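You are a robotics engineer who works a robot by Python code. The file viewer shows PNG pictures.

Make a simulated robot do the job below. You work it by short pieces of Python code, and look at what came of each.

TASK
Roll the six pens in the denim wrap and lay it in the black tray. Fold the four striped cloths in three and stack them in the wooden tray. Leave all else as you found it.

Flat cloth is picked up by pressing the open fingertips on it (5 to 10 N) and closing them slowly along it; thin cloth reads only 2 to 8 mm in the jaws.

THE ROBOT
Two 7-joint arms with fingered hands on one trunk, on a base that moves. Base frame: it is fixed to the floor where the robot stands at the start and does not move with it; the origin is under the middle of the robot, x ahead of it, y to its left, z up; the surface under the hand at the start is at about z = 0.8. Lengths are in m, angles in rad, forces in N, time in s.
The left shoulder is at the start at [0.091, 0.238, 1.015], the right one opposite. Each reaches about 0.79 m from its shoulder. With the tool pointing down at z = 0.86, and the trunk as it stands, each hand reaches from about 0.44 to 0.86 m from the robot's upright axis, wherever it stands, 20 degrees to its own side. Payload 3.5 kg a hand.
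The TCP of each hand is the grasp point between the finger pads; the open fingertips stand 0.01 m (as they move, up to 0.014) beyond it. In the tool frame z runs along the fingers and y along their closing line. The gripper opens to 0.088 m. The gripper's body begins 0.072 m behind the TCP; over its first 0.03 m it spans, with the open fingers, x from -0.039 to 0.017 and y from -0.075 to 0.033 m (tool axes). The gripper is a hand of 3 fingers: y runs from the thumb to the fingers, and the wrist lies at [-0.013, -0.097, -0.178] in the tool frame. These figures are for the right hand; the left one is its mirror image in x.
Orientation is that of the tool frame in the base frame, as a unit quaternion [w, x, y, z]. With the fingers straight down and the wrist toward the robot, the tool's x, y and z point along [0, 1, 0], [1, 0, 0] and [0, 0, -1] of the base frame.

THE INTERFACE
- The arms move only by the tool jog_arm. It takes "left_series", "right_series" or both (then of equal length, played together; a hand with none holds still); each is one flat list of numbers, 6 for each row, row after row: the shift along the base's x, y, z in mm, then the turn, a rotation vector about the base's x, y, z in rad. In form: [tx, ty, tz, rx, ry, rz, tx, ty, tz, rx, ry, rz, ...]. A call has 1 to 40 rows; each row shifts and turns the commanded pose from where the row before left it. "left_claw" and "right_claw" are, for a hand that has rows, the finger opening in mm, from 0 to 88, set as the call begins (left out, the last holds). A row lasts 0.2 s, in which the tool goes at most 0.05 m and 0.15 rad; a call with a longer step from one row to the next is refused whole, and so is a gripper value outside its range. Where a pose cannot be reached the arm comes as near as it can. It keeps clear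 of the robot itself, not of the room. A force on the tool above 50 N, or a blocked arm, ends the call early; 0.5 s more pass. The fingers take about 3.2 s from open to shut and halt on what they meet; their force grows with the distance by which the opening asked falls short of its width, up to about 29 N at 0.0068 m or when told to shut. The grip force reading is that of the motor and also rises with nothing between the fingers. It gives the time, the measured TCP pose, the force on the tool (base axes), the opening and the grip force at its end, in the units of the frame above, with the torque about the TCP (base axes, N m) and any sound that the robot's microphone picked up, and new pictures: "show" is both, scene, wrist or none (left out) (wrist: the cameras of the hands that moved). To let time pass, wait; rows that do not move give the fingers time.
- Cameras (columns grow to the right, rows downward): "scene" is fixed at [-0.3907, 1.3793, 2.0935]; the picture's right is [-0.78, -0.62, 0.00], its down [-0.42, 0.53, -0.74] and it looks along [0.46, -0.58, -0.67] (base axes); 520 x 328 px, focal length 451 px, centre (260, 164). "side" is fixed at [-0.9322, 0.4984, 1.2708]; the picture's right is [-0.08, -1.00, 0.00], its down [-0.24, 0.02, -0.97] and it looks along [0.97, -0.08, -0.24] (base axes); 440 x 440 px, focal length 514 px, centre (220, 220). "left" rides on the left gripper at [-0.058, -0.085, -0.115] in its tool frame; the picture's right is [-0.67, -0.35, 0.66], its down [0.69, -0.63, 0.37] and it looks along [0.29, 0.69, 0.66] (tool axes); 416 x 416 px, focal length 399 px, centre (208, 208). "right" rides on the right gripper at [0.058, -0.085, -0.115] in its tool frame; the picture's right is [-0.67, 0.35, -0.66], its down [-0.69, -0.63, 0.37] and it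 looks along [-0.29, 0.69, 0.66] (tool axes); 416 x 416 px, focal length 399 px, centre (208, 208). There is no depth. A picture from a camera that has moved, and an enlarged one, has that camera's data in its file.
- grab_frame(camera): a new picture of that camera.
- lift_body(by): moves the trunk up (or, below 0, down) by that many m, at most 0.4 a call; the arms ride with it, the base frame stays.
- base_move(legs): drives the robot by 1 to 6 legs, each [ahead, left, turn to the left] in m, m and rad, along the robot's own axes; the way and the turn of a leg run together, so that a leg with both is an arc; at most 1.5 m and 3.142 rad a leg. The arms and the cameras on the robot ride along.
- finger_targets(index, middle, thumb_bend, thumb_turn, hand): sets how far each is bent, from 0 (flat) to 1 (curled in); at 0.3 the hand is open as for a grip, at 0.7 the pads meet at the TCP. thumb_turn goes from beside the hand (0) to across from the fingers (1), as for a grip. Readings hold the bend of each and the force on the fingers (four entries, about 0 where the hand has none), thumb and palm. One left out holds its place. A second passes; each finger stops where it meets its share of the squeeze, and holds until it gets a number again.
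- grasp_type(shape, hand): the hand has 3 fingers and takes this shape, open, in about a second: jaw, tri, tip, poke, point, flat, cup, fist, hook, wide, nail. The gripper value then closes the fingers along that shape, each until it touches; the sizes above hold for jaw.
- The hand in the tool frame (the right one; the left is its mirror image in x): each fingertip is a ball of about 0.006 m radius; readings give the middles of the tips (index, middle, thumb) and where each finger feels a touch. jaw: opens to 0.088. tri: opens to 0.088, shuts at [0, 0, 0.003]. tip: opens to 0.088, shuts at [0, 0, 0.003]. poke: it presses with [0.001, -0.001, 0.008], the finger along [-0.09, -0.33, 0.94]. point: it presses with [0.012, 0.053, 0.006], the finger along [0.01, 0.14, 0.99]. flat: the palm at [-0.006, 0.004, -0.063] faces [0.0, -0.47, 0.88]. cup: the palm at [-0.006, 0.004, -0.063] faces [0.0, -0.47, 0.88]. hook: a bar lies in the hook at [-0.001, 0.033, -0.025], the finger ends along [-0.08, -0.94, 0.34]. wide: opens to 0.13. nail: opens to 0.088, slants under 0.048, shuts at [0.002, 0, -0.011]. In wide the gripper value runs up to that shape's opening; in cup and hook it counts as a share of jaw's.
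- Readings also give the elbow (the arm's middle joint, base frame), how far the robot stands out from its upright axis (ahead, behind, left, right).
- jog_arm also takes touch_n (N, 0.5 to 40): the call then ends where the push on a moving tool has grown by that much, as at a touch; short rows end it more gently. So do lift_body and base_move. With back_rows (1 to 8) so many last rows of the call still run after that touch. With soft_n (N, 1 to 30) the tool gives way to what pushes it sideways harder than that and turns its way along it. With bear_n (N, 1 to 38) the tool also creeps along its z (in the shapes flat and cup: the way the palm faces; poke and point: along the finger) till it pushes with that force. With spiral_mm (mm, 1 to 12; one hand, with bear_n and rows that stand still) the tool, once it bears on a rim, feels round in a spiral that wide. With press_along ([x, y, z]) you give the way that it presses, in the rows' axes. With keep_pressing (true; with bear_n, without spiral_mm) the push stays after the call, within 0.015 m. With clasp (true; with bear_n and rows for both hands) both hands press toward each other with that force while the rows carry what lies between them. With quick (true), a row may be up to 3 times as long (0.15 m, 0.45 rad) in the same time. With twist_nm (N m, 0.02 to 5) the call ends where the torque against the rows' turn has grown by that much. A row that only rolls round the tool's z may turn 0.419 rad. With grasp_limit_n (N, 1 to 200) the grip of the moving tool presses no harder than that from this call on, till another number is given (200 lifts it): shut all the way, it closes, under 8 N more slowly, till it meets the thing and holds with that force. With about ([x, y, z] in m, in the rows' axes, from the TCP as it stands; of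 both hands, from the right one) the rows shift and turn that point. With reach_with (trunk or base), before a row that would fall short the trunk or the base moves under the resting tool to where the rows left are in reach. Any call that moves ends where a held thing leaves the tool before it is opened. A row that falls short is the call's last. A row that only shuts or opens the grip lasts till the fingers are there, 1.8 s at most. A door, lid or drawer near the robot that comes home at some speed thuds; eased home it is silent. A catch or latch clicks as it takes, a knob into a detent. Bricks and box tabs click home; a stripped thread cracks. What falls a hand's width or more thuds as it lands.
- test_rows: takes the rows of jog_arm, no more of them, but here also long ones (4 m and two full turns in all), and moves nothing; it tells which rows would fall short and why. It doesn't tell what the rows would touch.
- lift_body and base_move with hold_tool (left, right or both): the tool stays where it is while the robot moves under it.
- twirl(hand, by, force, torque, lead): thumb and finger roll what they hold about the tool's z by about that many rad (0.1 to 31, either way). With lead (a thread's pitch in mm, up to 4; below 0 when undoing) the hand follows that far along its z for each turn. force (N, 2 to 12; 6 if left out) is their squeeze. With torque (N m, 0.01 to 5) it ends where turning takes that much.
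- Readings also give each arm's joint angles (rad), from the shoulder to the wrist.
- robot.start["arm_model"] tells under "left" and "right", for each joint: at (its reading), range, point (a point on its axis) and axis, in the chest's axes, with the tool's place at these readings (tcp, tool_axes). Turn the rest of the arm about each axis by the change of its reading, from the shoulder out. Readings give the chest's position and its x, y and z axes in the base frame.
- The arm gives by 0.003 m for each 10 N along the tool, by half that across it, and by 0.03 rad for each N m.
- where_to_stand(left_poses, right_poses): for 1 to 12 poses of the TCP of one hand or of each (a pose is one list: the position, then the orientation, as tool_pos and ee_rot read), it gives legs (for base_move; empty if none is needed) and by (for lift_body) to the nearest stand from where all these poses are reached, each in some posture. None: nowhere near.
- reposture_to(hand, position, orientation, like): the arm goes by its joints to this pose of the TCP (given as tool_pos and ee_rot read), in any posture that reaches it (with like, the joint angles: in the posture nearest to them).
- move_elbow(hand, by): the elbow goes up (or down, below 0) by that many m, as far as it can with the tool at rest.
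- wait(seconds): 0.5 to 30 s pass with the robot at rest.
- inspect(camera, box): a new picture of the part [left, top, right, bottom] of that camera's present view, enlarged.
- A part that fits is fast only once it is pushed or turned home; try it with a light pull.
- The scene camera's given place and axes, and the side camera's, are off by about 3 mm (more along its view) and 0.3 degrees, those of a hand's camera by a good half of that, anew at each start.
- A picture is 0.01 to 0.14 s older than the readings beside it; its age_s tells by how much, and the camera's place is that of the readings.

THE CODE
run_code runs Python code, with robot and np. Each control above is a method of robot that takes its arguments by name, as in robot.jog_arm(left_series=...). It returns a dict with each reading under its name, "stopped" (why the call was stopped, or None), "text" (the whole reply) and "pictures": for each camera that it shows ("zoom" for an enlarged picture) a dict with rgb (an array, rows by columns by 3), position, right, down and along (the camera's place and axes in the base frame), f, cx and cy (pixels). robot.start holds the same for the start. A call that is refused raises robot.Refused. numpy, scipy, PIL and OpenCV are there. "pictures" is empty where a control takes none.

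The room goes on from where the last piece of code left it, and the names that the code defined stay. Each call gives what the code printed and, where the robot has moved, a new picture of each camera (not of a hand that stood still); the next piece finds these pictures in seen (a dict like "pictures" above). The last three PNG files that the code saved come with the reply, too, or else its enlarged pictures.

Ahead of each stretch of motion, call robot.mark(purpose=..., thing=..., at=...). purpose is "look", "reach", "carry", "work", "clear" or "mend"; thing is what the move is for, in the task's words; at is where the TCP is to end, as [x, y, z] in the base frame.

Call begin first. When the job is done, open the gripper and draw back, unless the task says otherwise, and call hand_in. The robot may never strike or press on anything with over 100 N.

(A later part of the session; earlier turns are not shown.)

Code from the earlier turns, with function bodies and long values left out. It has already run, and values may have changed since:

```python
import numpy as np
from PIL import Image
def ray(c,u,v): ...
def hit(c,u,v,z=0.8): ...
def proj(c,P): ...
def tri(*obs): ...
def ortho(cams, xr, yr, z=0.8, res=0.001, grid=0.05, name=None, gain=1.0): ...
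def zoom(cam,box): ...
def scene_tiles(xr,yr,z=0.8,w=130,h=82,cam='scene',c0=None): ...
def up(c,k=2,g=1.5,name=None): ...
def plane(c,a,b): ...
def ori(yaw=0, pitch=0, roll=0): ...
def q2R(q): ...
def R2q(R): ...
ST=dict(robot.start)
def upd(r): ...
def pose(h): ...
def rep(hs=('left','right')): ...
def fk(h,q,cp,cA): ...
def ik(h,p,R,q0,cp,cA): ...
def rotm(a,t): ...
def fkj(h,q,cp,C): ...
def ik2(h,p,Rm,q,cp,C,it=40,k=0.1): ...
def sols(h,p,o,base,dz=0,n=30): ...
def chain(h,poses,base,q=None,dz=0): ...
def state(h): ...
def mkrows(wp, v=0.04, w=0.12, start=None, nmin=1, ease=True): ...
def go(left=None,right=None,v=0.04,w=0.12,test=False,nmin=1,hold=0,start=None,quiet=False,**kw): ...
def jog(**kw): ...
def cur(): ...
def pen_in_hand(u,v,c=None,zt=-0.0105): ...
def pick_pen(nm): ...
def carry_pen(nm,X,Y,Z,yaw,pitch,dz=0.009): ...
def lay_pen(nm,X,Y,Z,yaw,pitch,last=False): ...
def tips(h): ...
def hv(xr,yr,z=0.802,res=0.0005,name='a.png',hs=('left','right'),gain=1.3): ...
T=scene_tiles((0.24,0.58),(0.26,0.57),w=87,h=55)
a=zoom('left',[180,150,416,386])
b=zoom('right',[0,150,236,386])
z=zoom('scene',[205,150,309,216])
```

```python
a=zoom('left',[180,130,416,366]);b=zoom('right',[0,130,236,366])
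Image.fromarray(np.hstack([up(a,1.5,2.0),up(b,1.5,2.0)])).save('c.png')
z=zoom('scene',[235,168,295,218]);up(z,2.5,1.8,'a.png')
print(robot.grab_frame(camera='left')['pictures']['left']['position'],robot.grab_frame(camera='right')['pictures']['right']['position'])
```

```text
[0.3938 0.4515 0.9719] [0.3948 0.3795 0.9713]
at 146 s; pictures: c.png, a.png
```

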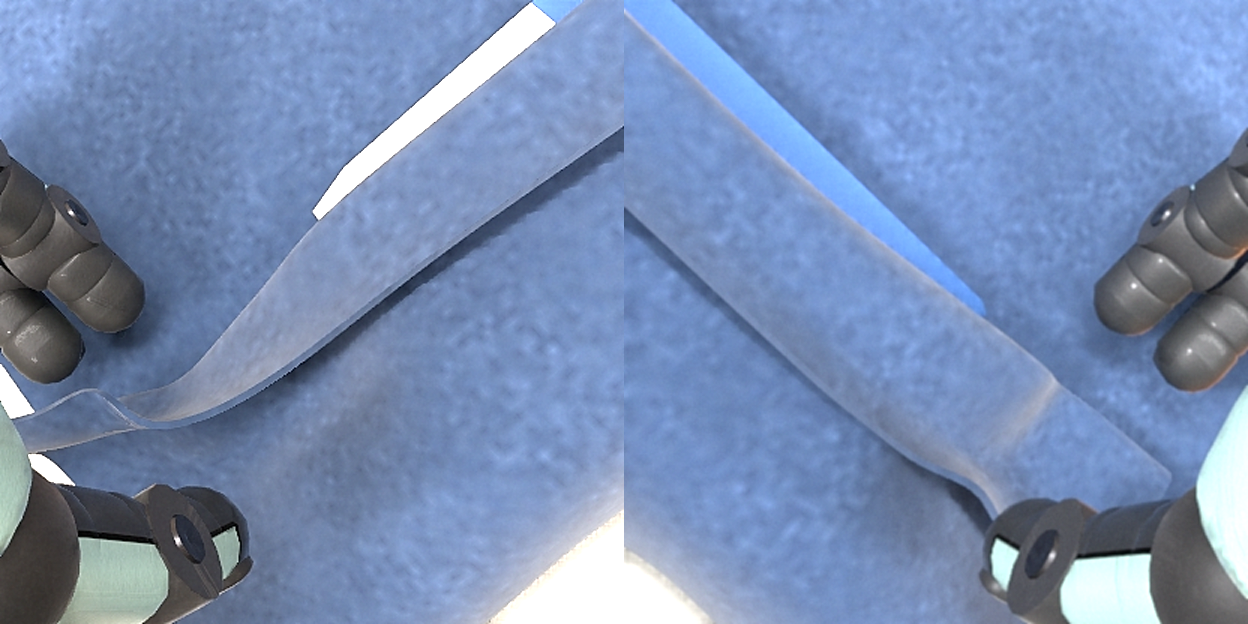

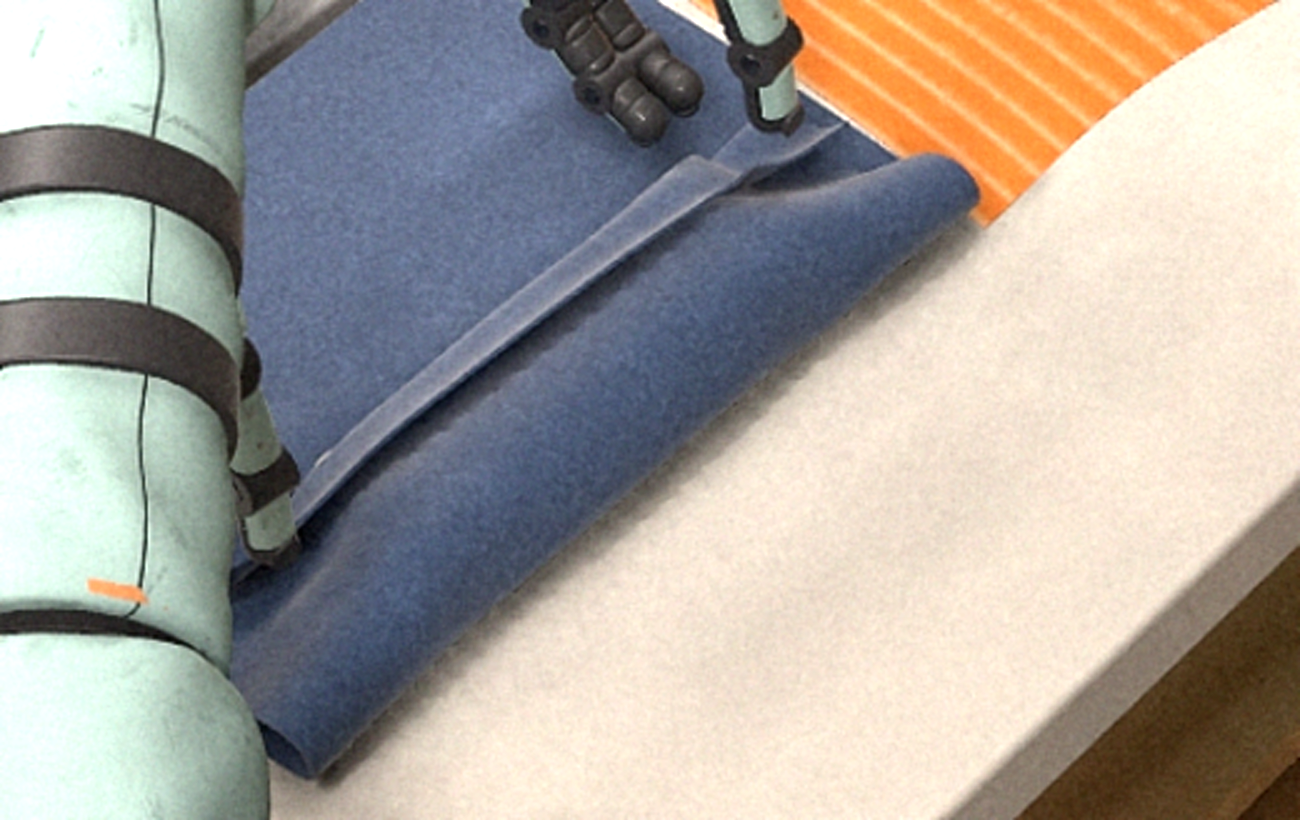

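```python
def curve3(c1,pts1,k1,c2,pts2,k2):
    # points on a curve seen in c1, matched against a polyline in c2
    P2=np.array(pts2,float)/k2;out=[]
    for u,v in pts1:
        d=ray(c1,u/k1,v/k1);o=np.array(c1['position']);zs=np.linspace(0.795,0.90,211)
        P=o+np.outer((zs-o[2])/d[2],d);uv,_=proj(c2,P);best=np.full(len(zs),1e9)
        for A,Bq in zip(P2[:-1],P2[1:]):
            t=np.clip(((uv-A)@(Bq-A))/((Bq-A)@(Bq-A)),0,1);best=np.minimum(best,np.linalg.norm(uv-A-np.outer(t,Bq-A),axis=1))
        i=best.argmin();out.append(np.r_[P[i],best[i]])
    return np.array(out).round(4)
edge=[(298,527),(400,435),(500,352),(600,278),(700,205),(745,178)];crease=[(295,492),(375,410),(500,308),(600,230),(685,155)]
print('edge L',curve3(a,[(170,425),(300,355),(450,252),(620,130)],1.5,z,edge,2.5))
print('crease L',curve3(a,[(240,310),(320,215),(450,110),(570,10)],1.5,z,crease,2.5))
print('edge R',curve3(b,[(5,212),(150,342),(300,460)],1.5,z,edge,2.5))
print('crease R',curve3(b,[(5,18),(180,175),(360,320)],1.5,z,crease,2.5))
```

```text
edge L [[3.9960e-01 5.0360e-01 8.3450e-01 1.6812e+01]
 [3.9460e-01 4.8560e-01 8.2700e-01 1.7710e-01]
 [3.9130e-01 4.6130e-01 8.3250e-01 8.2000e-03]
 [3.8840e-01 4.3790e-01 8.3550e-01 8.3900e-02]]
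crease L [[0.4047 0.4875 0.826  3.4241]
 [0.4067 0.4708 0.821  0.1457]
 [0.4041 0.4487 0.827  0.1598]
 [0.4026 0.4306 0.8285 0.0399]]
edge R [[0.3839 0.3868 0.836  0.05  ]
 [0.3822 0.3647 0.835  0.231 ]
 [0.3815 0.3393 0.83   1.9011]]
crease R [[0.4009 0.4025 0.829  0.0127]
 [0.4    0.3753 0.828  0.2092]
 [0.4006 0.3445 0.8265 0.0279]]
at 146 s; pictures: none, as the robot has not moved
```

```python
def hitx(c,u,v,x):
    d=ray(c,u,v);p=np.array(c['position']);return p+d*(x-p[0])/d[0]
def hity(c,u,v,y):
    d=ray(c,u,v);p=np.array(c['position']);return p+d*(y-p[1])/d[1]
for uv in [(745,178),(790,160),(845,122)]: print(hitx(z,uv[0]/2.5,uv[1]/2.5,0.381).round(4),hitx(z,uv[0]/2.5,uv[1]/2.5,0.375).round(4))
print('end loop',[hity(z,u/2.5,v/2.5,0.297).round(4) for u,v in [(978,195),(960,165),(930,153),(900,160)]])
print('left loop',[hity(z,u/2.5,v/2.5,0.546).round(4) for u,v in [(315,778),(300,745),(265,722),(275,765)]])
def tcp_for(h,tip,o,loc):
    return tuple(np.r_[np.array(tip)-ori(*o).apply(loc),o])
TH=np.array([0,-0.022,0.002])
Lw=[tcp_for('left',t,o,TH) for t,o in [((0.384,0.505,0.826),(-2,12,0)),((0.400,0.502,0.820),(-2,0,0)),((0.425,0.50,0.814),(-2,-3,0))]]
Rw=[tcp_for('right',t,o,TH) for t,o in [((0.368,0.326,0.829),(-2,15,0)),((0.390,0.328,0.819),(-2,0,0)),((0.420,0.33,0.814),(-2,-3,0))]]
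print(np.round(Lw,3),np.round(Rw,3))
go(left=Lw,right=Rw,test=True,v=0.012)
```

```text
[0.381  0.3418 0.8317] [0.375  0.3499 0.8415]
[0.381  0.3234 0.8238] [0.375  0.3316 0.8337]
[0.381  0.3007 0.8198] [0.375  0.3091 0.8297]
end loop [array([0.3426, 0.297 , 0.815 ]), array([0.3484, 0.297 , 0.8218]), array([0.3575, 0.297 , 0.8204]), array([0.3665, 0.297 , 0.8126])]
left loop [array([0.3472, 0.546 , 0.8175]), array([0.3513, 0.546 , 0.8258]), array([0.3617, 0.546 , 0.8263]), array([0.3592, 0.546 , 0.8134])]
[[ 0.406  0.504  0.823 -2.    12.     0.   ]
 [ 0.422  0.501  0.822 -2.     0.     0.   ]
 [ 0.447  0.499  0.817 -2.    -3.     0.   ]] [[ 0.39   0.325  0.825 -2.    15.     0.   ]
 [ 0.412  0.327  0.821 -2.     0.     0.   ]
 [ 0.442  0.329  0.817 -2.    -3.     0.   ]]
9 rows: every row is in reach
left fingertips at the last pose, as now bent (base frame): [[0.467, 0.494, 0.814], [0.468, 0.508, 0.815], [0.425, 0.501, 0.813]]
right fingertips at the last pose, as now bent (base frame): [[0.462, 0.333, 0.816], [0.462, 0.319, 0.816], [0.419, 0.33, 0.814]]
at 146 s; pictures: scene, side
```

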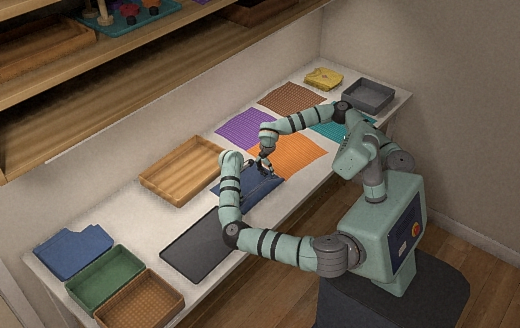

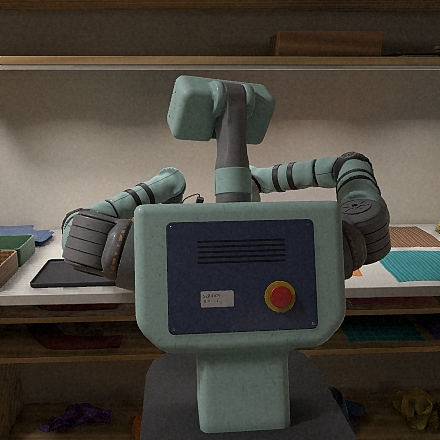

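```python
TH=np.array([0,-0.027,0.002])
Lw=[tcp_for('left',t,o,TH) for t,o in [((0.382,0.506,0.832),(-2,20,0)),((0.385,0.503,0.823),(-2,8,0)),((0.402,0.501,0.818),(-2,0,0)),((0.425,0.50,0.813),(-2,-3,0))]]
Rw=[tcp_for('right',t,o,TH) for t,o in [((0.368,0.324,0.833),(-2,20,0)),((0.370,0.326,0.821),(-2,8,0)),((0.392,0.328,0.817),(-2,0,0)),((0.420,0.33,0.813),(-2,-3,0))]]
go(left=Lw,right=Rw,v=0.01,w=0.08,left_claw=42,right_claw=42)
z=zoom('scene',[225,160,295,218]);up(z,2.5,1.8,'a.png')
a=zoom('left',[180,130,416,366]);b=zoom('right',[0,130,236,366])
Image.fromarray(np.hstack([up(a,1.5,2.0),up(b,1.5,2.0)])).save('c.png')
```

```text
t 149.3 stopped: None base [-0.1945, 0.4056, 0.015] chest [-0.1212, 0.4056, 1.0129]
  left [0.4521 0.4992 0.8165] ypr [-1.9 -2.9  0. ] F [-0.9, -0.9, 0.8] w 0.0407 g 0.0 ff [0.0, 0.0, 0.0, 0.1, 0.0, 0.0] elb [0.197, 0.751, 0.914] q [1.372, 0.7, -0.789, 1.707, 1.216, -1.84, 1.583]
  right [0.4463 0.3287 0.8165] ypr [-2.  -2.9 -0.3] F [-1.0, -2.0, -0.3] w 0.0418 g 0.0 ff [0.0, 0.1, 0.0, 0.0, 0.0, 0.1] elb [0.218, 0.076, 1.089] q [2.03, 0.885, -1.728, 1.745, -2.487, 1.302, -1.922]
at 149 s; pictures: scene, right, left, side, a.png, c.png
```

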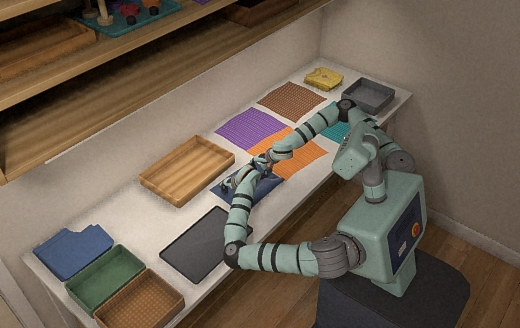

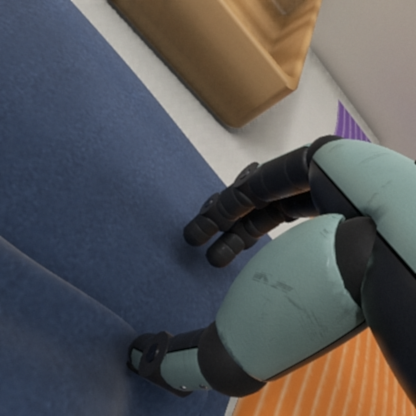

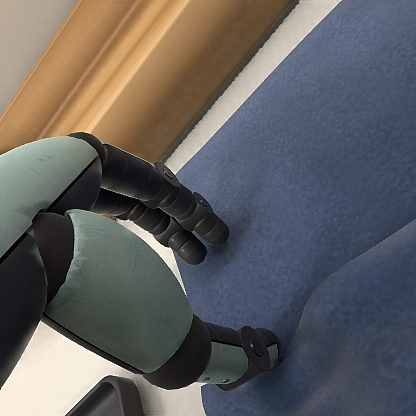

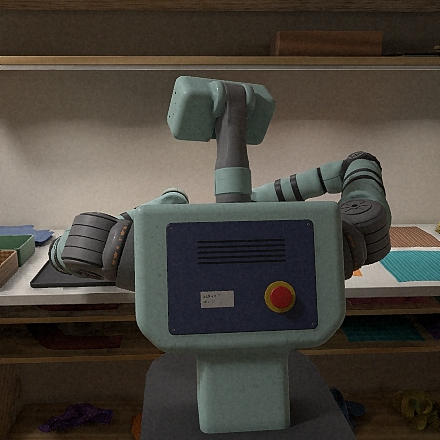

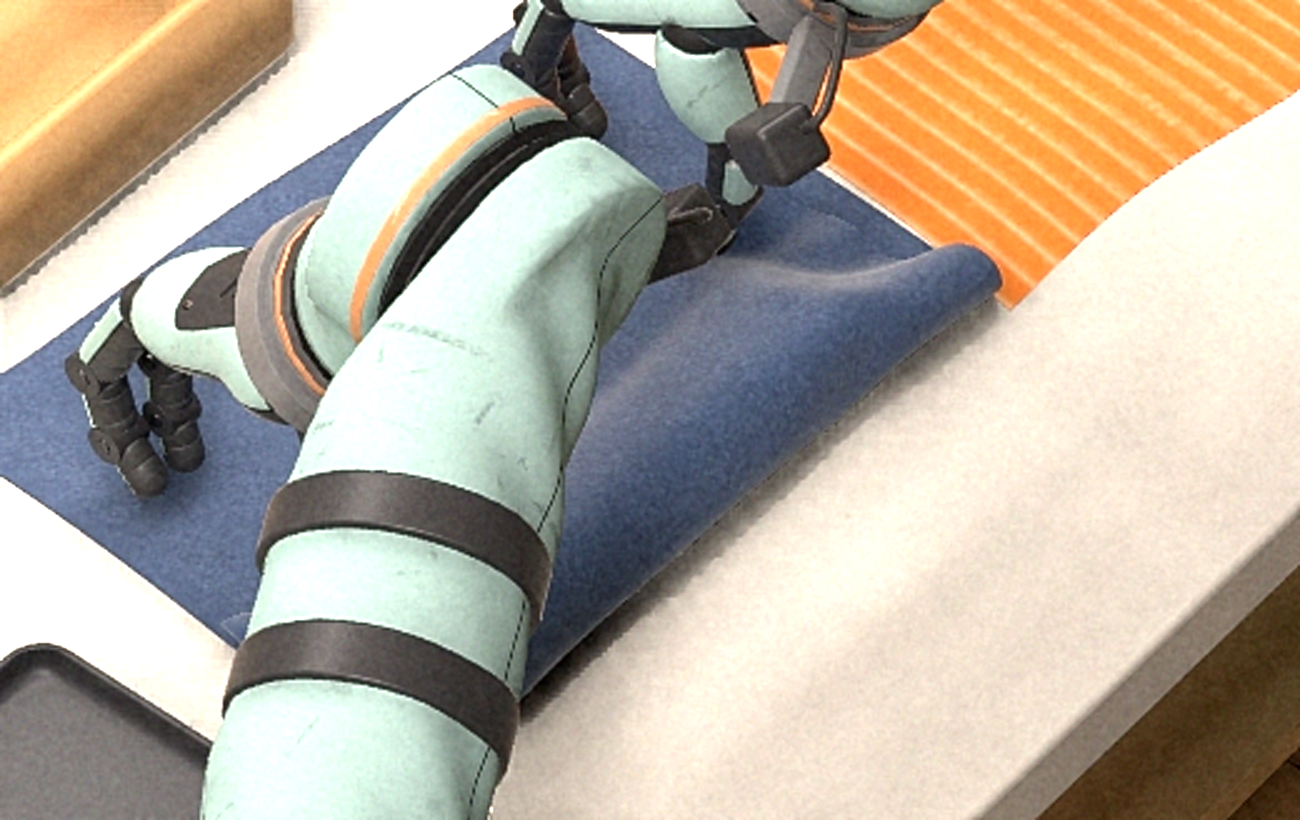

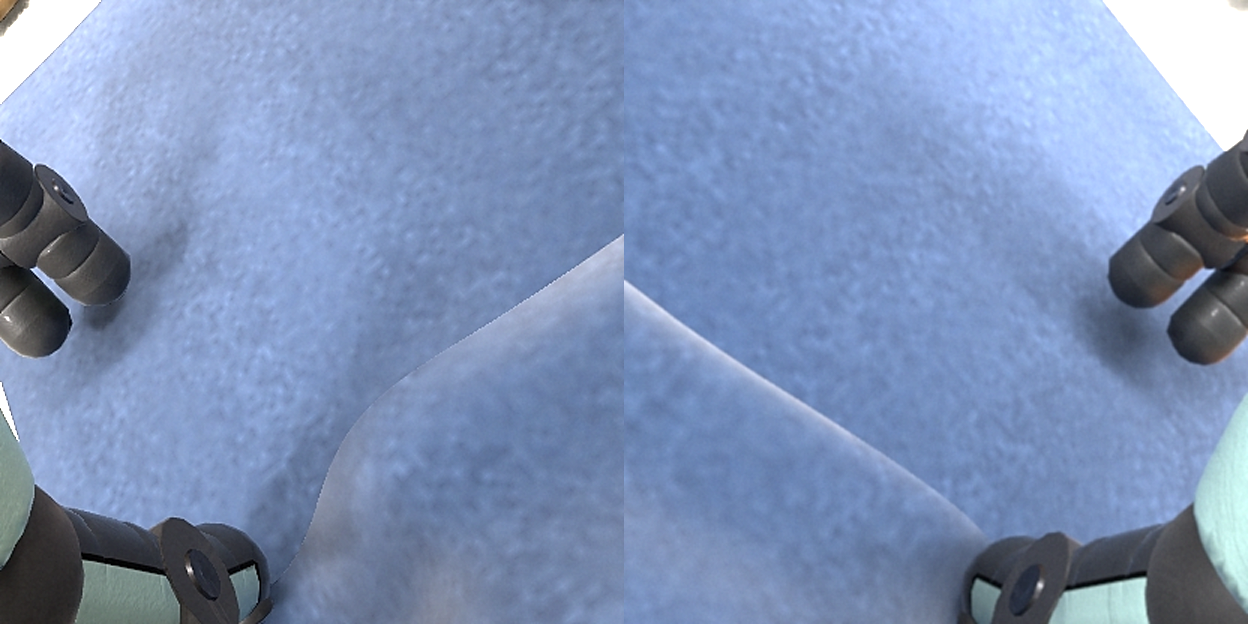

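```python
robot.mark(purpose='reach',thing='denim wrap with the pens',at=[0.376,0.462,0.815])
YAW=-2.5;LE=18
Lw=[(0.44,0.495,0.845,-2,-3,-4),(0.378,0.463,0.848,YAW,-3,-LE)];Rw=[(0.434,0.333,0.845,-2,-3,4),(0.374,0.368,0.848,YAW,-3,LE)]
print(ori(0,0,-LE).apply([0,0,-1]))
go(left=Lw,right=Rw,test=True)
go(left=Lw+[(0.378,0.463,0.815,YAW,-3,-LE),(0.39,0.463,0.835,YAW,48,-LE),(0.39,0.463,0.83,YAW,-25,-LE)],right=Rw+[(0.374,0.368,0.815,YAW,-3,LE),(0.386,0.368,0.835,YAW,48,LE),(0.386,0.368,0.83,YAW,-25,LE)],test=True)
```

```text
[0.         0.30901699 0.95105652]
4 rows: every row is in reach
left fingertips at the last pose, as now bent (base frame): [[0.403, 0.456, 0.847], [0.405, 0.47, 0.844], [0.351, 0.464, 0.843]]
right fingertips at the last pose, as now bent (base frame): [[0.401, 0.373, 0.848], [0.401, 0.36, 0.844], [0.346, 0.37, 0.845]]
37 rows: right hand would fall short: row 36, 37 (row 36: joint 5 at its end (1 is at the shoulder); short by 0.001 m and 0.14 rad; another posture of the arm reaches the last pose; with reach_with the robot looks for a place from which the rows are in reach)
left fingertips at the last pose, as now bent (base frame): [[0.414, 0.456, 0.839], [0.417, 0.47, 0.836], [0.366, 0.464, 0.816]]
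right fingertips at the last pose, as now bent (base frame): [[0.411, 0.373, 0.84], [0.412, 0.36, 0.837], [0.361, 0.37, 0.817]]
at 149 s; pictures: scene, side
```

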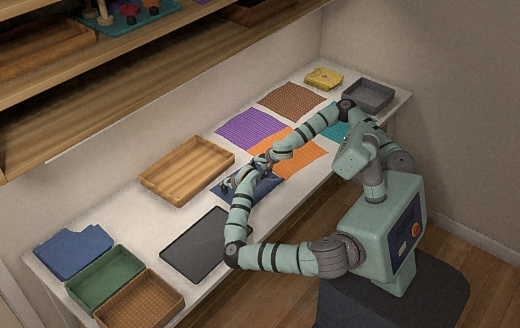

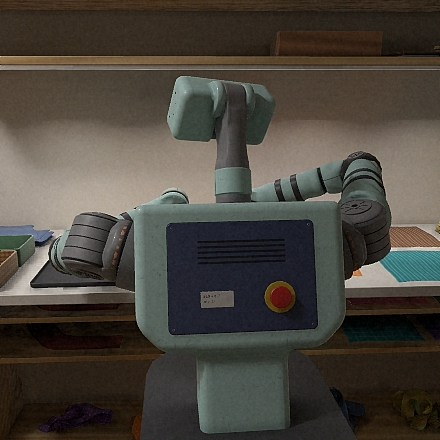

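```python
go(left=Lw,right=Rw,nmin=7,left_claw=76,right_claw=76)
print(tips('left').round(4),tips('right').round(4))
hv((0.28,0.56),(0.27,0.57),z=0.815)
z=zoom('scene',[225,160,295,218]);up(z,2.5,1.8,'b.png')
```

```text
t 151.1 stopped: None base [-0.1945, 0.4056, 0.015] chest [-0.1219, 0.4056, 1.0134]
  left [0.3775 0.4629 0.8484] ypr [ -2.5  -3.  -17.8] F [2.0, 0.9, -0.2] w 0.077 g 0.0 ff [0.1, 0.0, 0.0, 0.0, 0.0, 0.1] elb [0.175, 0.778, 0.894] q [1.243, 0.756, -0.658, 2.037, 1.302, -1.817, 1.812]
  right [0.3741 0.3682 0.8481] ypr [-2.7 -2.8 18. ] F [-0.2, -3.2, -1.2] w 0.0747 g 0.0 ff [0.0, 0.0, 0.1, 0.0, 0.1, 0.1] elb [0.201, 0.035, 1.085] q [1.965, 1.028, -1.578, 2.079, -2.592, 1.267, -1.585]
[[0.4216 0.4557 0.8494]
 [0.4217 0.4687 0.8449]
 [0.3334 0.4641 0.8438]] [[0.4184 0.3716 0.849 ]
 [0.4186 0.3582 0.8451]
 [0.329  0.3705 0.8441]]
at 151 s; pictures: scene, right, left, side, a.png, b.png
```

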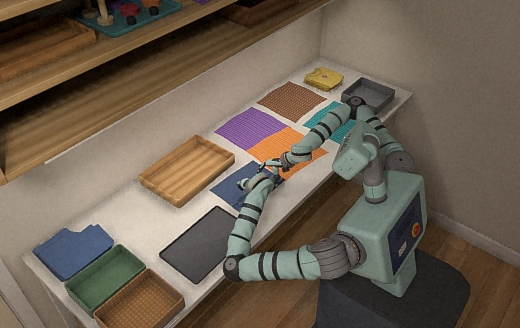

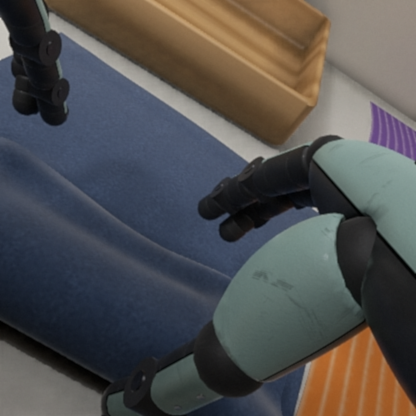

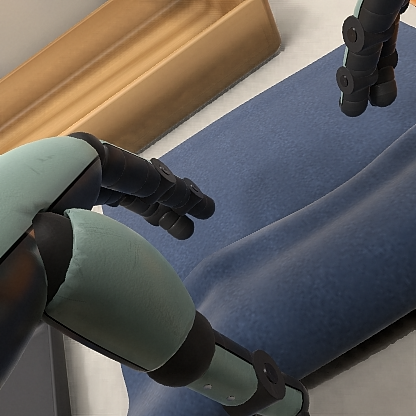

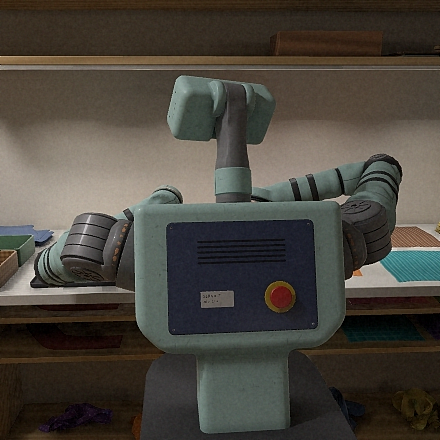

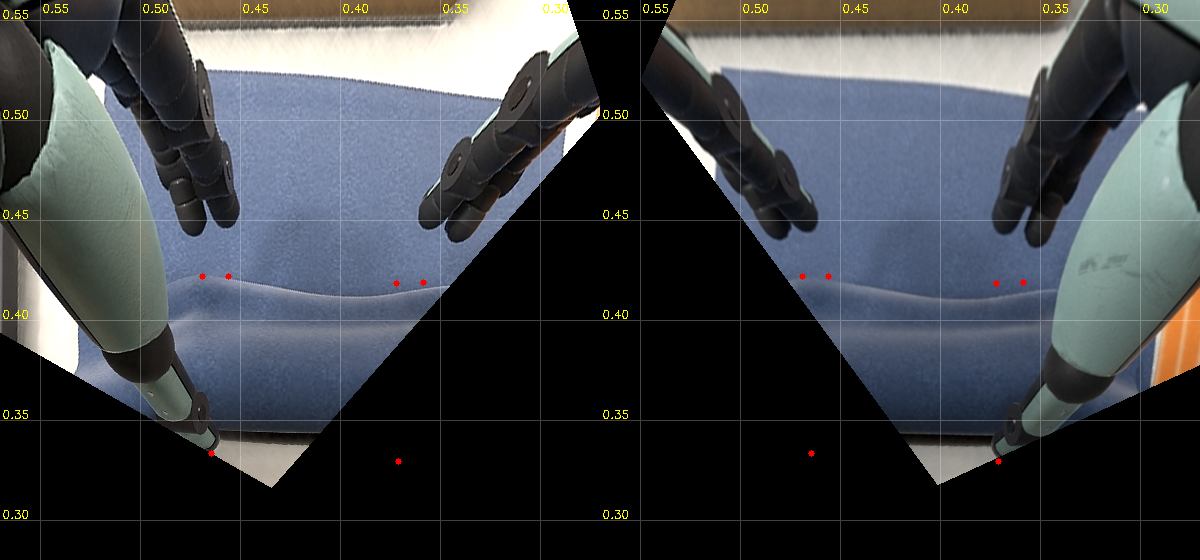

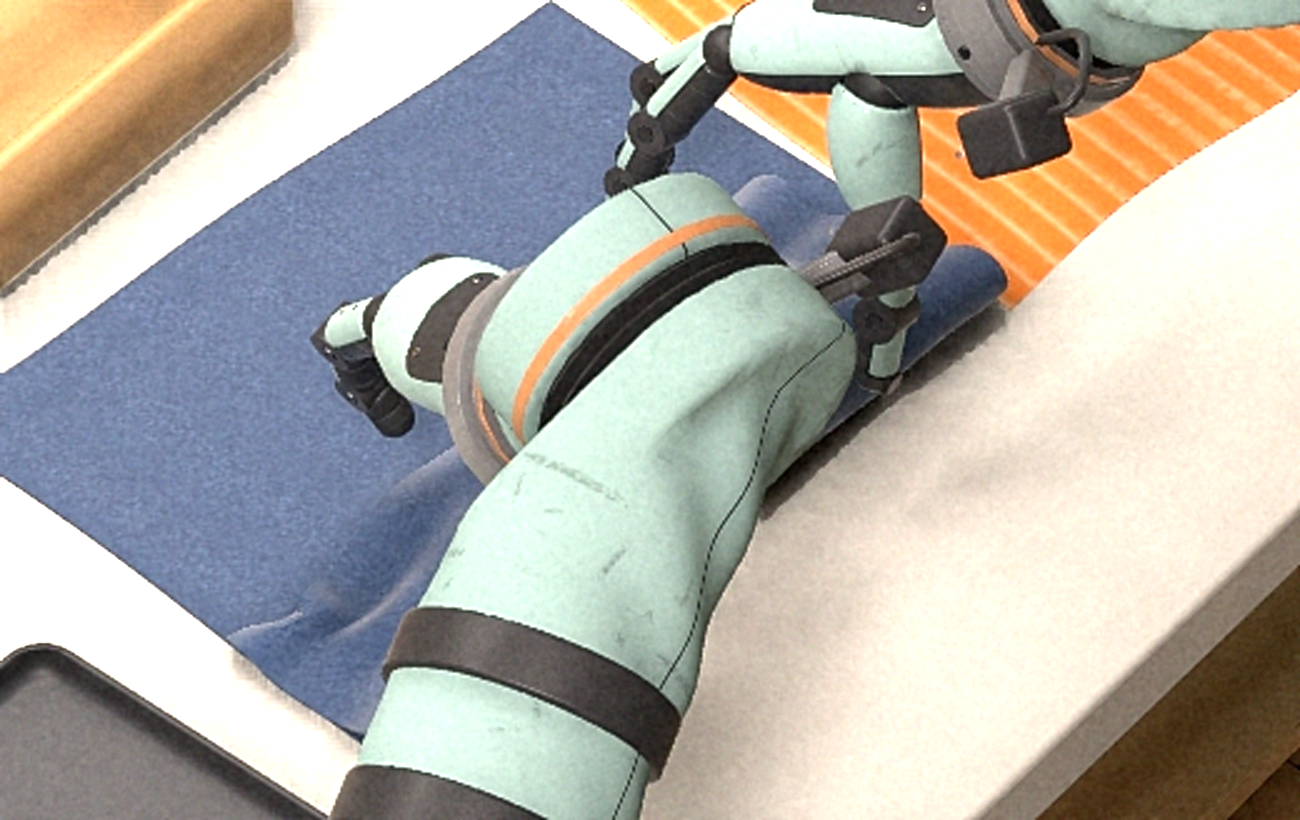

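```python
robot.mark(purpose='work',thing='denim wrap with the pens',at=[0.364,0.463,0.814])
go(left=[(0.377,0.463,0.8138,YAW,-2,-LE)],right=[(0.3735,0.368,0.8138,YAW,-2,LE)],v=0.01)
go(left=[(0.364,0.4635,0.8138,YAW,-2,-LE)],right=[(0.360,0.3685,0.8138,YAW,-2,LE)],nmin=9,hold=2,left_claw=36,right_claw=36,grasp_limit_n=6)
print(tips('left').round(4),tips('right').round(4))
z=zoom('scene',[225,160,295,218]);up(z,2.5,1.8,'b.png')
```

```text
t 152.5 stopped: None base [-0.1945, 0.4056, 0.015] chest [-0.1219, 0.4056, 1.0134]
  left [0.3771 0.4628 0.8132] ypr [ -2.5  -2.1 -17.8] F [0.1, -0.4, 0.4] w 0.077 g 0.0 ff [0.1, 0.1, 0.0, 0.0, 0.1, 0.1] elb [0.164, 0.778, 0.874] q [1.171, 0.737, -0.684, 2.018, 1.211, -1.747, 1.766]
  right [0.3729 0.368  0.814 ] ypr [-2.2 -1.9 18. ] F [-0.5, -1.8, -1.4] w 0.0747 g 0.1 ff [0.0, 0.0, 0.0, 0.0, 0.1, 0.0] elb [0.206, 0.036, 1.065] q [1.895, 1.0, -1.6, 2.065, -2.662, 1.236, -1.546]
t 156.1 stopped: None base [-0.1945, 0.4056, 0.015] chest [-0.1221, 0.4057, 1.0135]
  left [0.3651 0.4638 0.8141] ypr [ -2.8  -2.1 -18.2] F [2.9, 0.2, 2.0] w 0.0248 g 0.4 ff [0.0, 0.6, 0.0, 0.1, 0.0, 0.1] elb [0.16, 0.783, 0.872] q [1.155, 0.75, -0.681, 2.066, 1.22, -1.761, 1.792]
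  right [0.3607 0.3681 0.814 ] ypr [-2.1 -2.1 18.1] F [0.1, -2.3, 0.2] w 0.0314 g 0.5 ff [0.0, 0.0, 0.0, 0.0, 0.0, 0.0] elb [0.205, 0.035, 1.065] q [1.897, 1.007, -1.604, 2.112, -2.693, 1.267, -1.52]
[[0.3813 0.4569 0.8127]
 [0.3837 0.4706 0.8089]
 [0.3427 0.4642 0.81  ]] [[0.382  0.3732 0.814 ]
 [0.3824 0.3597 0.809 ]
 [0.3396 0.3699 0.8111]]
at 156 s; pictures: scene, right, left, side, b.png
```

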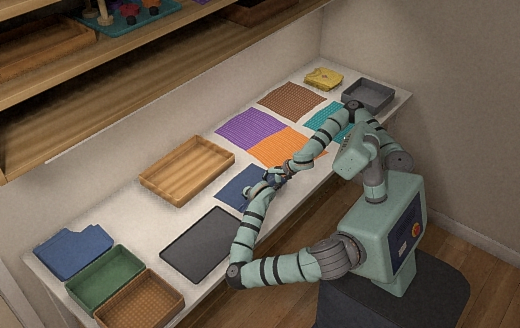

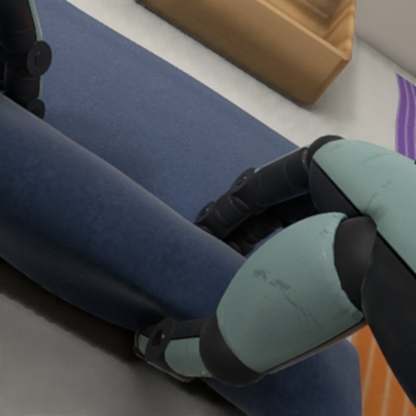

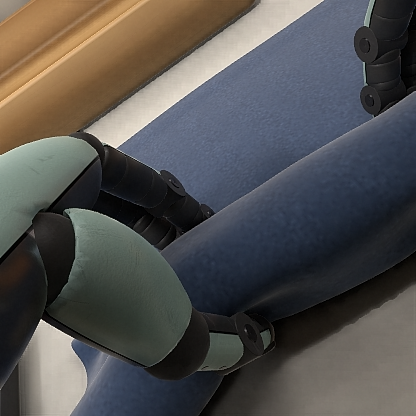

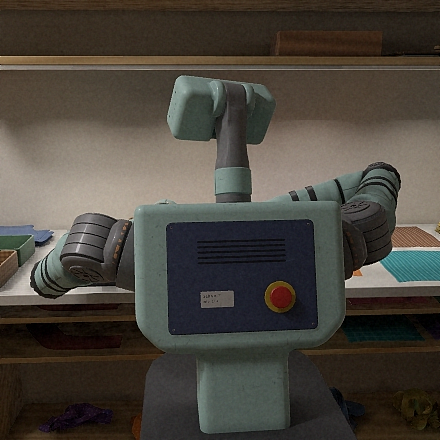

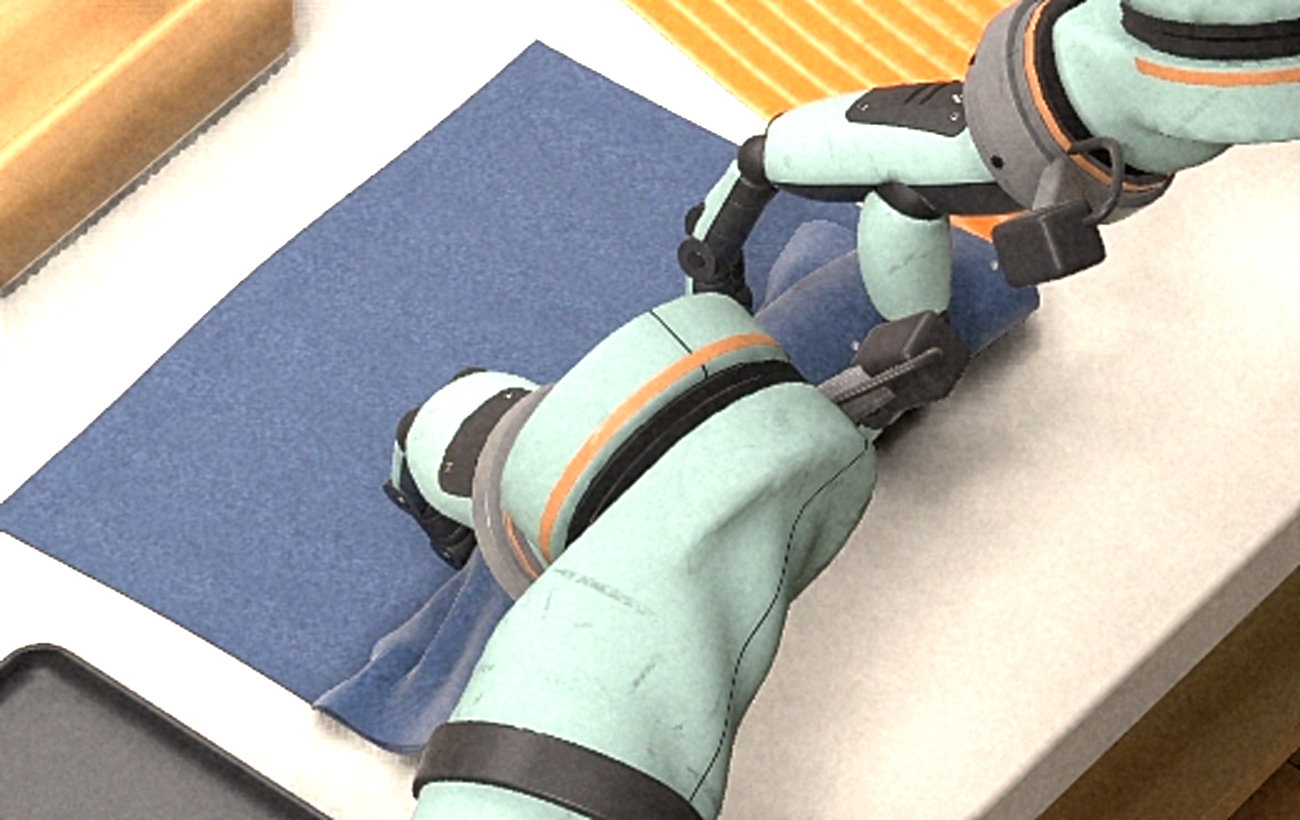

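```python
hv((0.28,0.56),(0.27,0.57),z=0.802)
T=scene_tiles((0.28,0.58),(0.26,0.57),w=87,h=55)
ortho(T,(0.26,0.60),(0.24,0.60),z=0.802,res=0.0005,gain=1.5,name='b.png')
l=robot.grab_frame(camera='left')['pictures']['left'];r_=robot.grab_frame(camera='right')['pictures']['right']
Image.fromarray(np.hstack([up(l,1.6,1.9),up(r_,1.6,1.9)])).save('c.png')
print(l['position'],r_['position'])
```

```text
[0.2738 0.449  0.9385] [0.2734 0.3901 0.9387]
at 156 s; pictures: a.png, b.png, c.png
```

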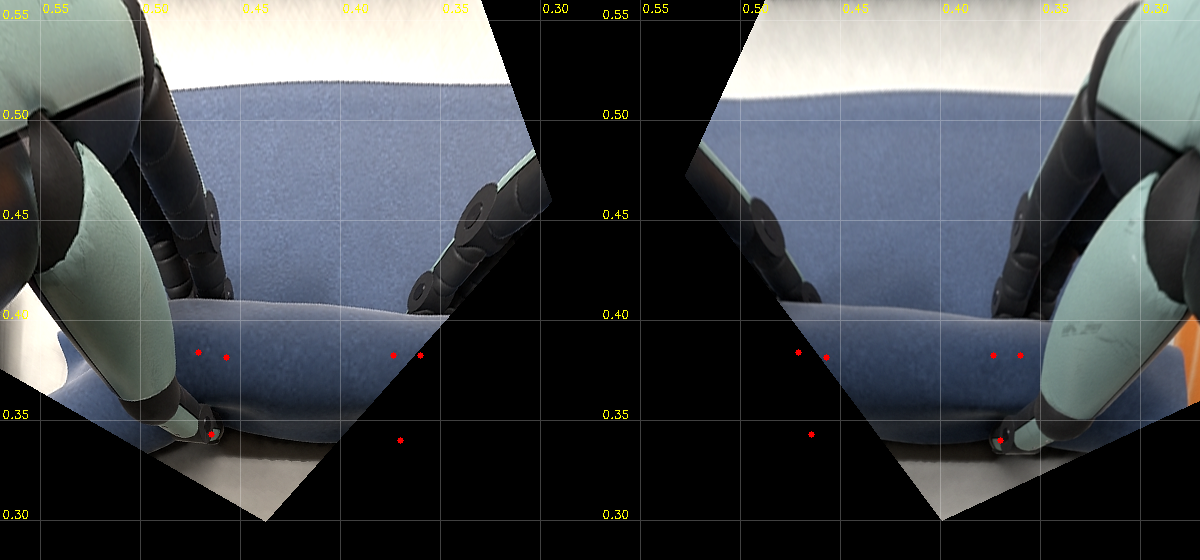

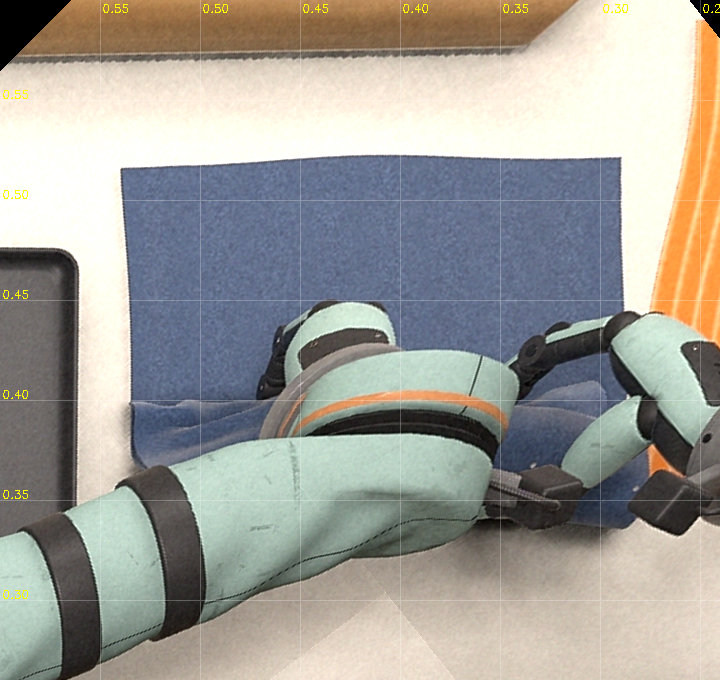

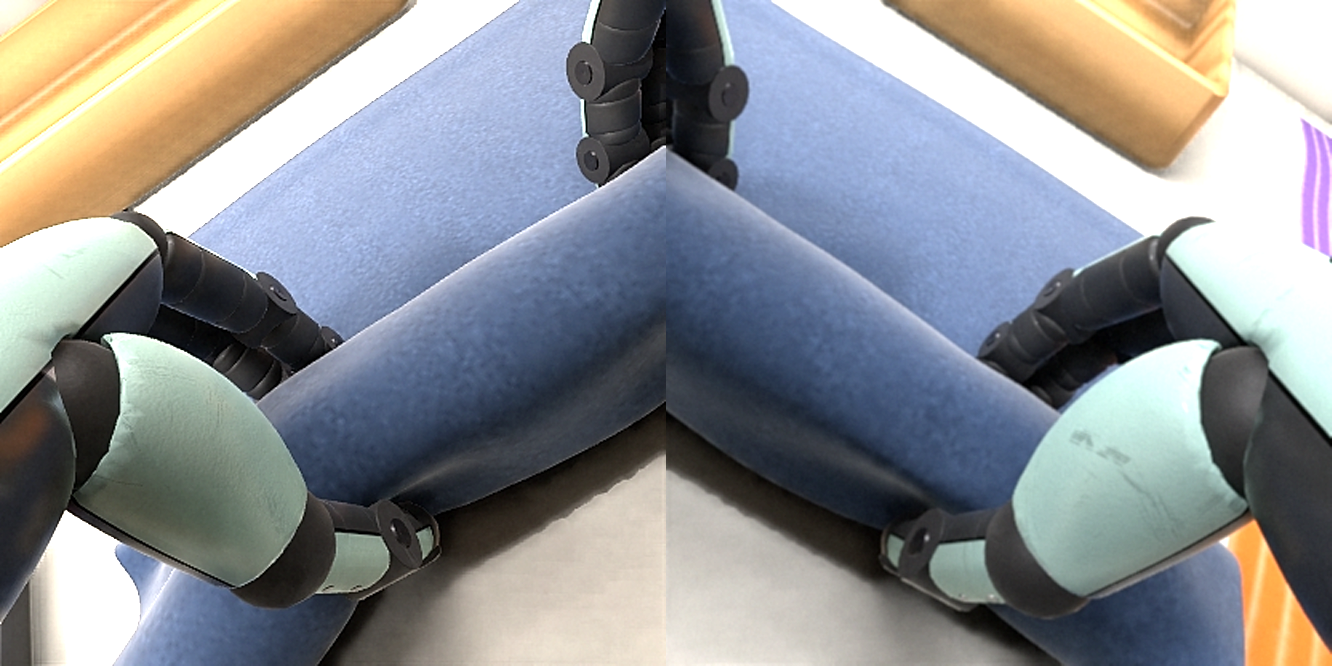

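```python
def floc(h):
    f=np.array(ST[h+'_fingertips']);return np.array([0,(f[0,1]+f[1,1])/2,(f[0,2]+f[1,2])/2])
YL,YR=0.4635,0.3685
def fw(h,x,z,p,loc=None,y=None):
    le=-LE if h=='left' else LE
    return tcp_for(h,(x+(0.002 if h=='left' else -0.002),y or (YL if h=='left' else YR),z),(YAW,p,le),floc(h) if loc is None else loc)
W=[(0.380,0.817,10),(0.372,0.823,28),(0.369,0.822,45),(0.374,0.8145,46)]
go(left=[fw('left',*w) for w in W],right=[fw('right',*w) for w in W],v=0.01,w=0.09)
print(tips('left').round(4),tips('right').round(4))
def look2(box=[215,155,305,218]):
    z=zoom('scene',box);up(z,2.2,1.7,'b.png')
    l=robot.grab_frame(camera='left')['pictures']['left'];r_=robot.grab_frame(camera='right')['pictures']['right']
    Image.fromarray(np.hstack([up(l,1.5,1.8),up(r_,1.5,1.8)])).save('c.png');return z,l,r_
z,l,r_=look2()
```

```text
t 157.7 stopped: stopped in row 7 (right hand): the held thing left the tool; the commanded pose is now the measured one base [-0.1945, 0.4056, 0.015] chest [-0.1213, 0.4055, 1.0134]
  left [0.3608 0.4648 0.8323] ypr [ -2.5  25.2 -18.2] F [-0.7, -1.1, 0.0] w 0.0204 g 0.9 ff [0.0, 0.6, 0.0, 0.0, 0.0, 0.0] elb [0.197, 0.763, 0.931] q [1.4, 0.754, -0.735, 1.737, 1.869, -1.958, 1.861]
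  right [0.3528 0.3687 0.8339] ypr [-2.9 24.9 17.7] F [-0.6, -2.6, -0.6] w 0.034 g 0.0 ff [0.0, 0.0, 0.1, 0.1, 0.0, 0.0] elb [0.208, 0.046, 1.077] q [1.937, 0.979, -1.508, 1.817, -1.943, 1.281, -1.986]
[[0.3735 0.4582 0.8241]
 [0.3719 0.4724 0.8209]
 [0.3422 0.4645 0.8378]] [[0.3732 0.3731 0.8224]
 [0.372  0.36   0.8188]
 [0.3303 0.371  0.8413]]
at 159 s; pictures: scene, right, left, side, b.png, c.png
```

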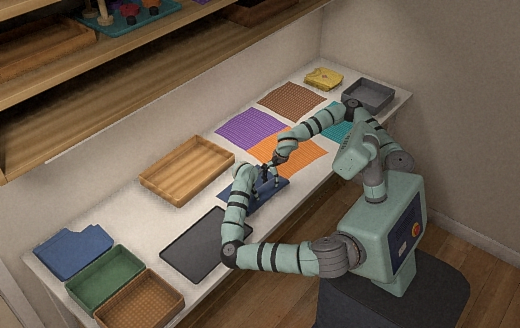

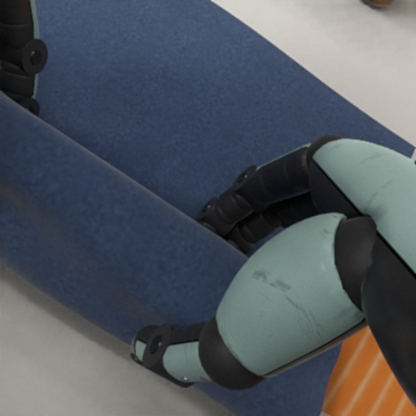

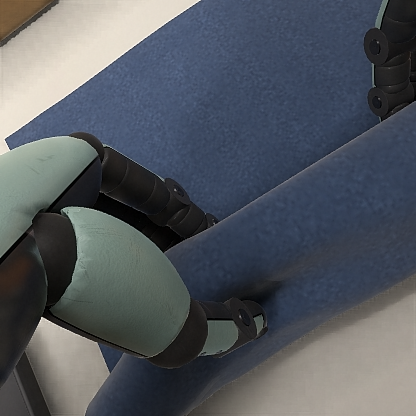

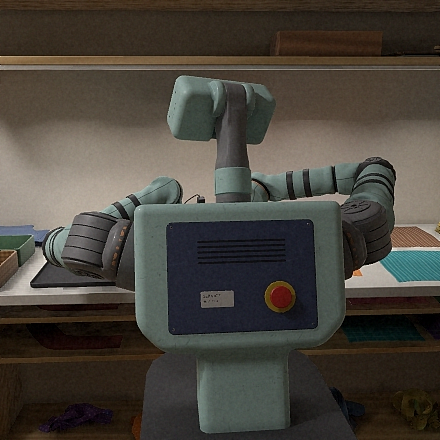

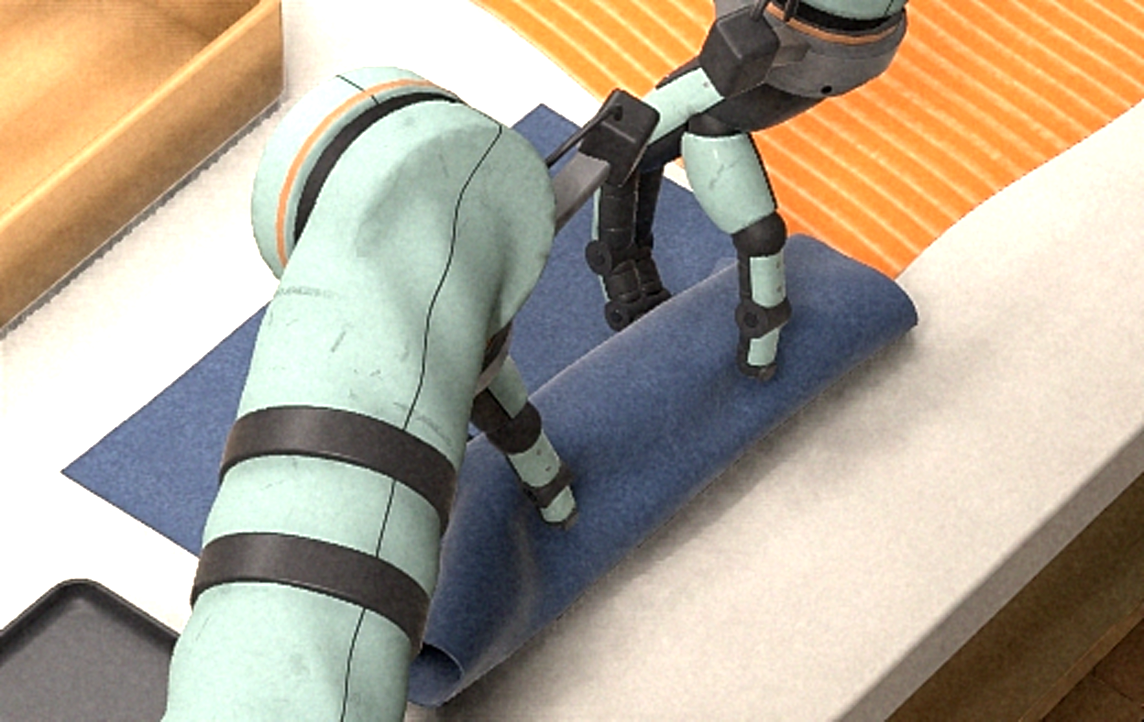

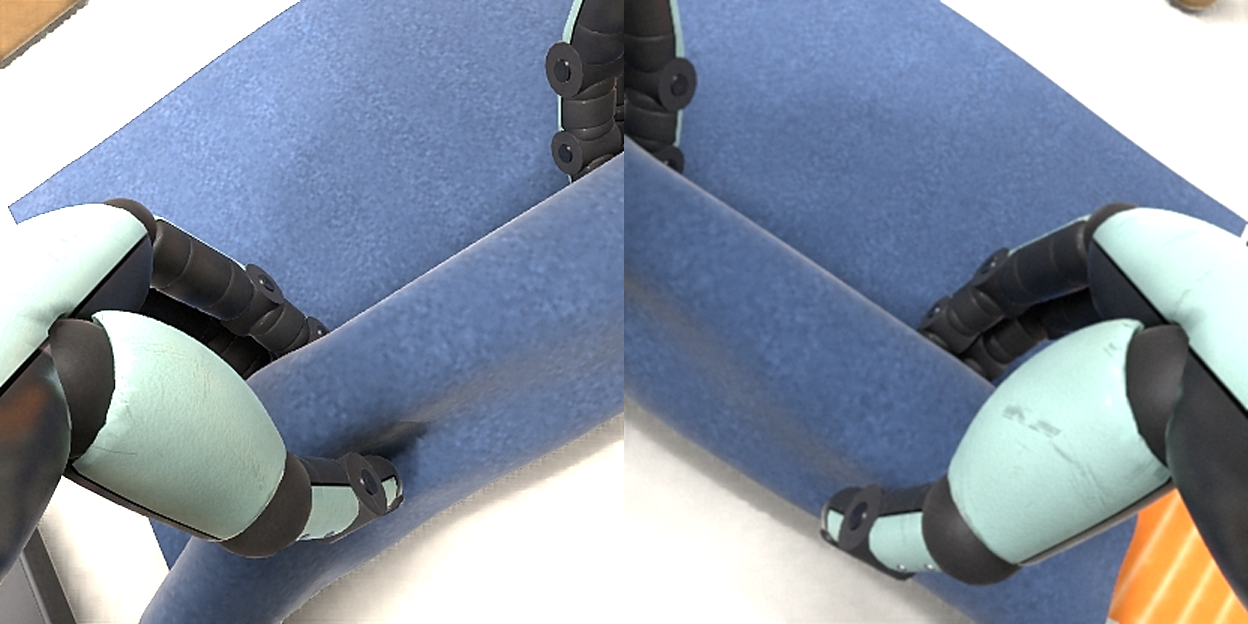

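```python
hv((0.28,0.56),(0.27,0.57),z=0.812)
z2=zoom('scene',[235,195,275,220]);up(z2,2,2.2,'b.png')
print(l['position'],r_['position'],ST.get('left_touch'))
for uv in [(917,320),(905,290),(850,262),(800,236)]: print(hity(z,uv[0]/2.2,uv[1]/2.2,0.29).round(4))
for uv in [(425,706),(460,690),(455,660),(430,643)]: print(hity(z,uv[0]/2.2,uv[1]/2.2,0.538).round(4))
print(hit(z,63/2.2,470/2.2,0.801),hit(z,541/2.2,104/2.2,0.801))
```

```text
[0.3356 0.4468 0.9842] [0.3313 0.3895 0.9857] [None, [0.0125, 0.0131, 0.0098], None]
[0.3215 0.29   0.8052]
[0.3274 0.29   0.8165]
[0.3514 0.29   0.8157]
[0.3735 0.29   0.8153]
[0.3415 0.538  0.8076]
[0.3263 0.538  0.8264]
[0.3281 0.538  0.8397]
[0.3385 0.538  0.8405]
[0.51105929 0.529269   0.801     ] [0.49941351 0.28110103 0.801     ]
at 163 s; pictures: a.png, b.png
```

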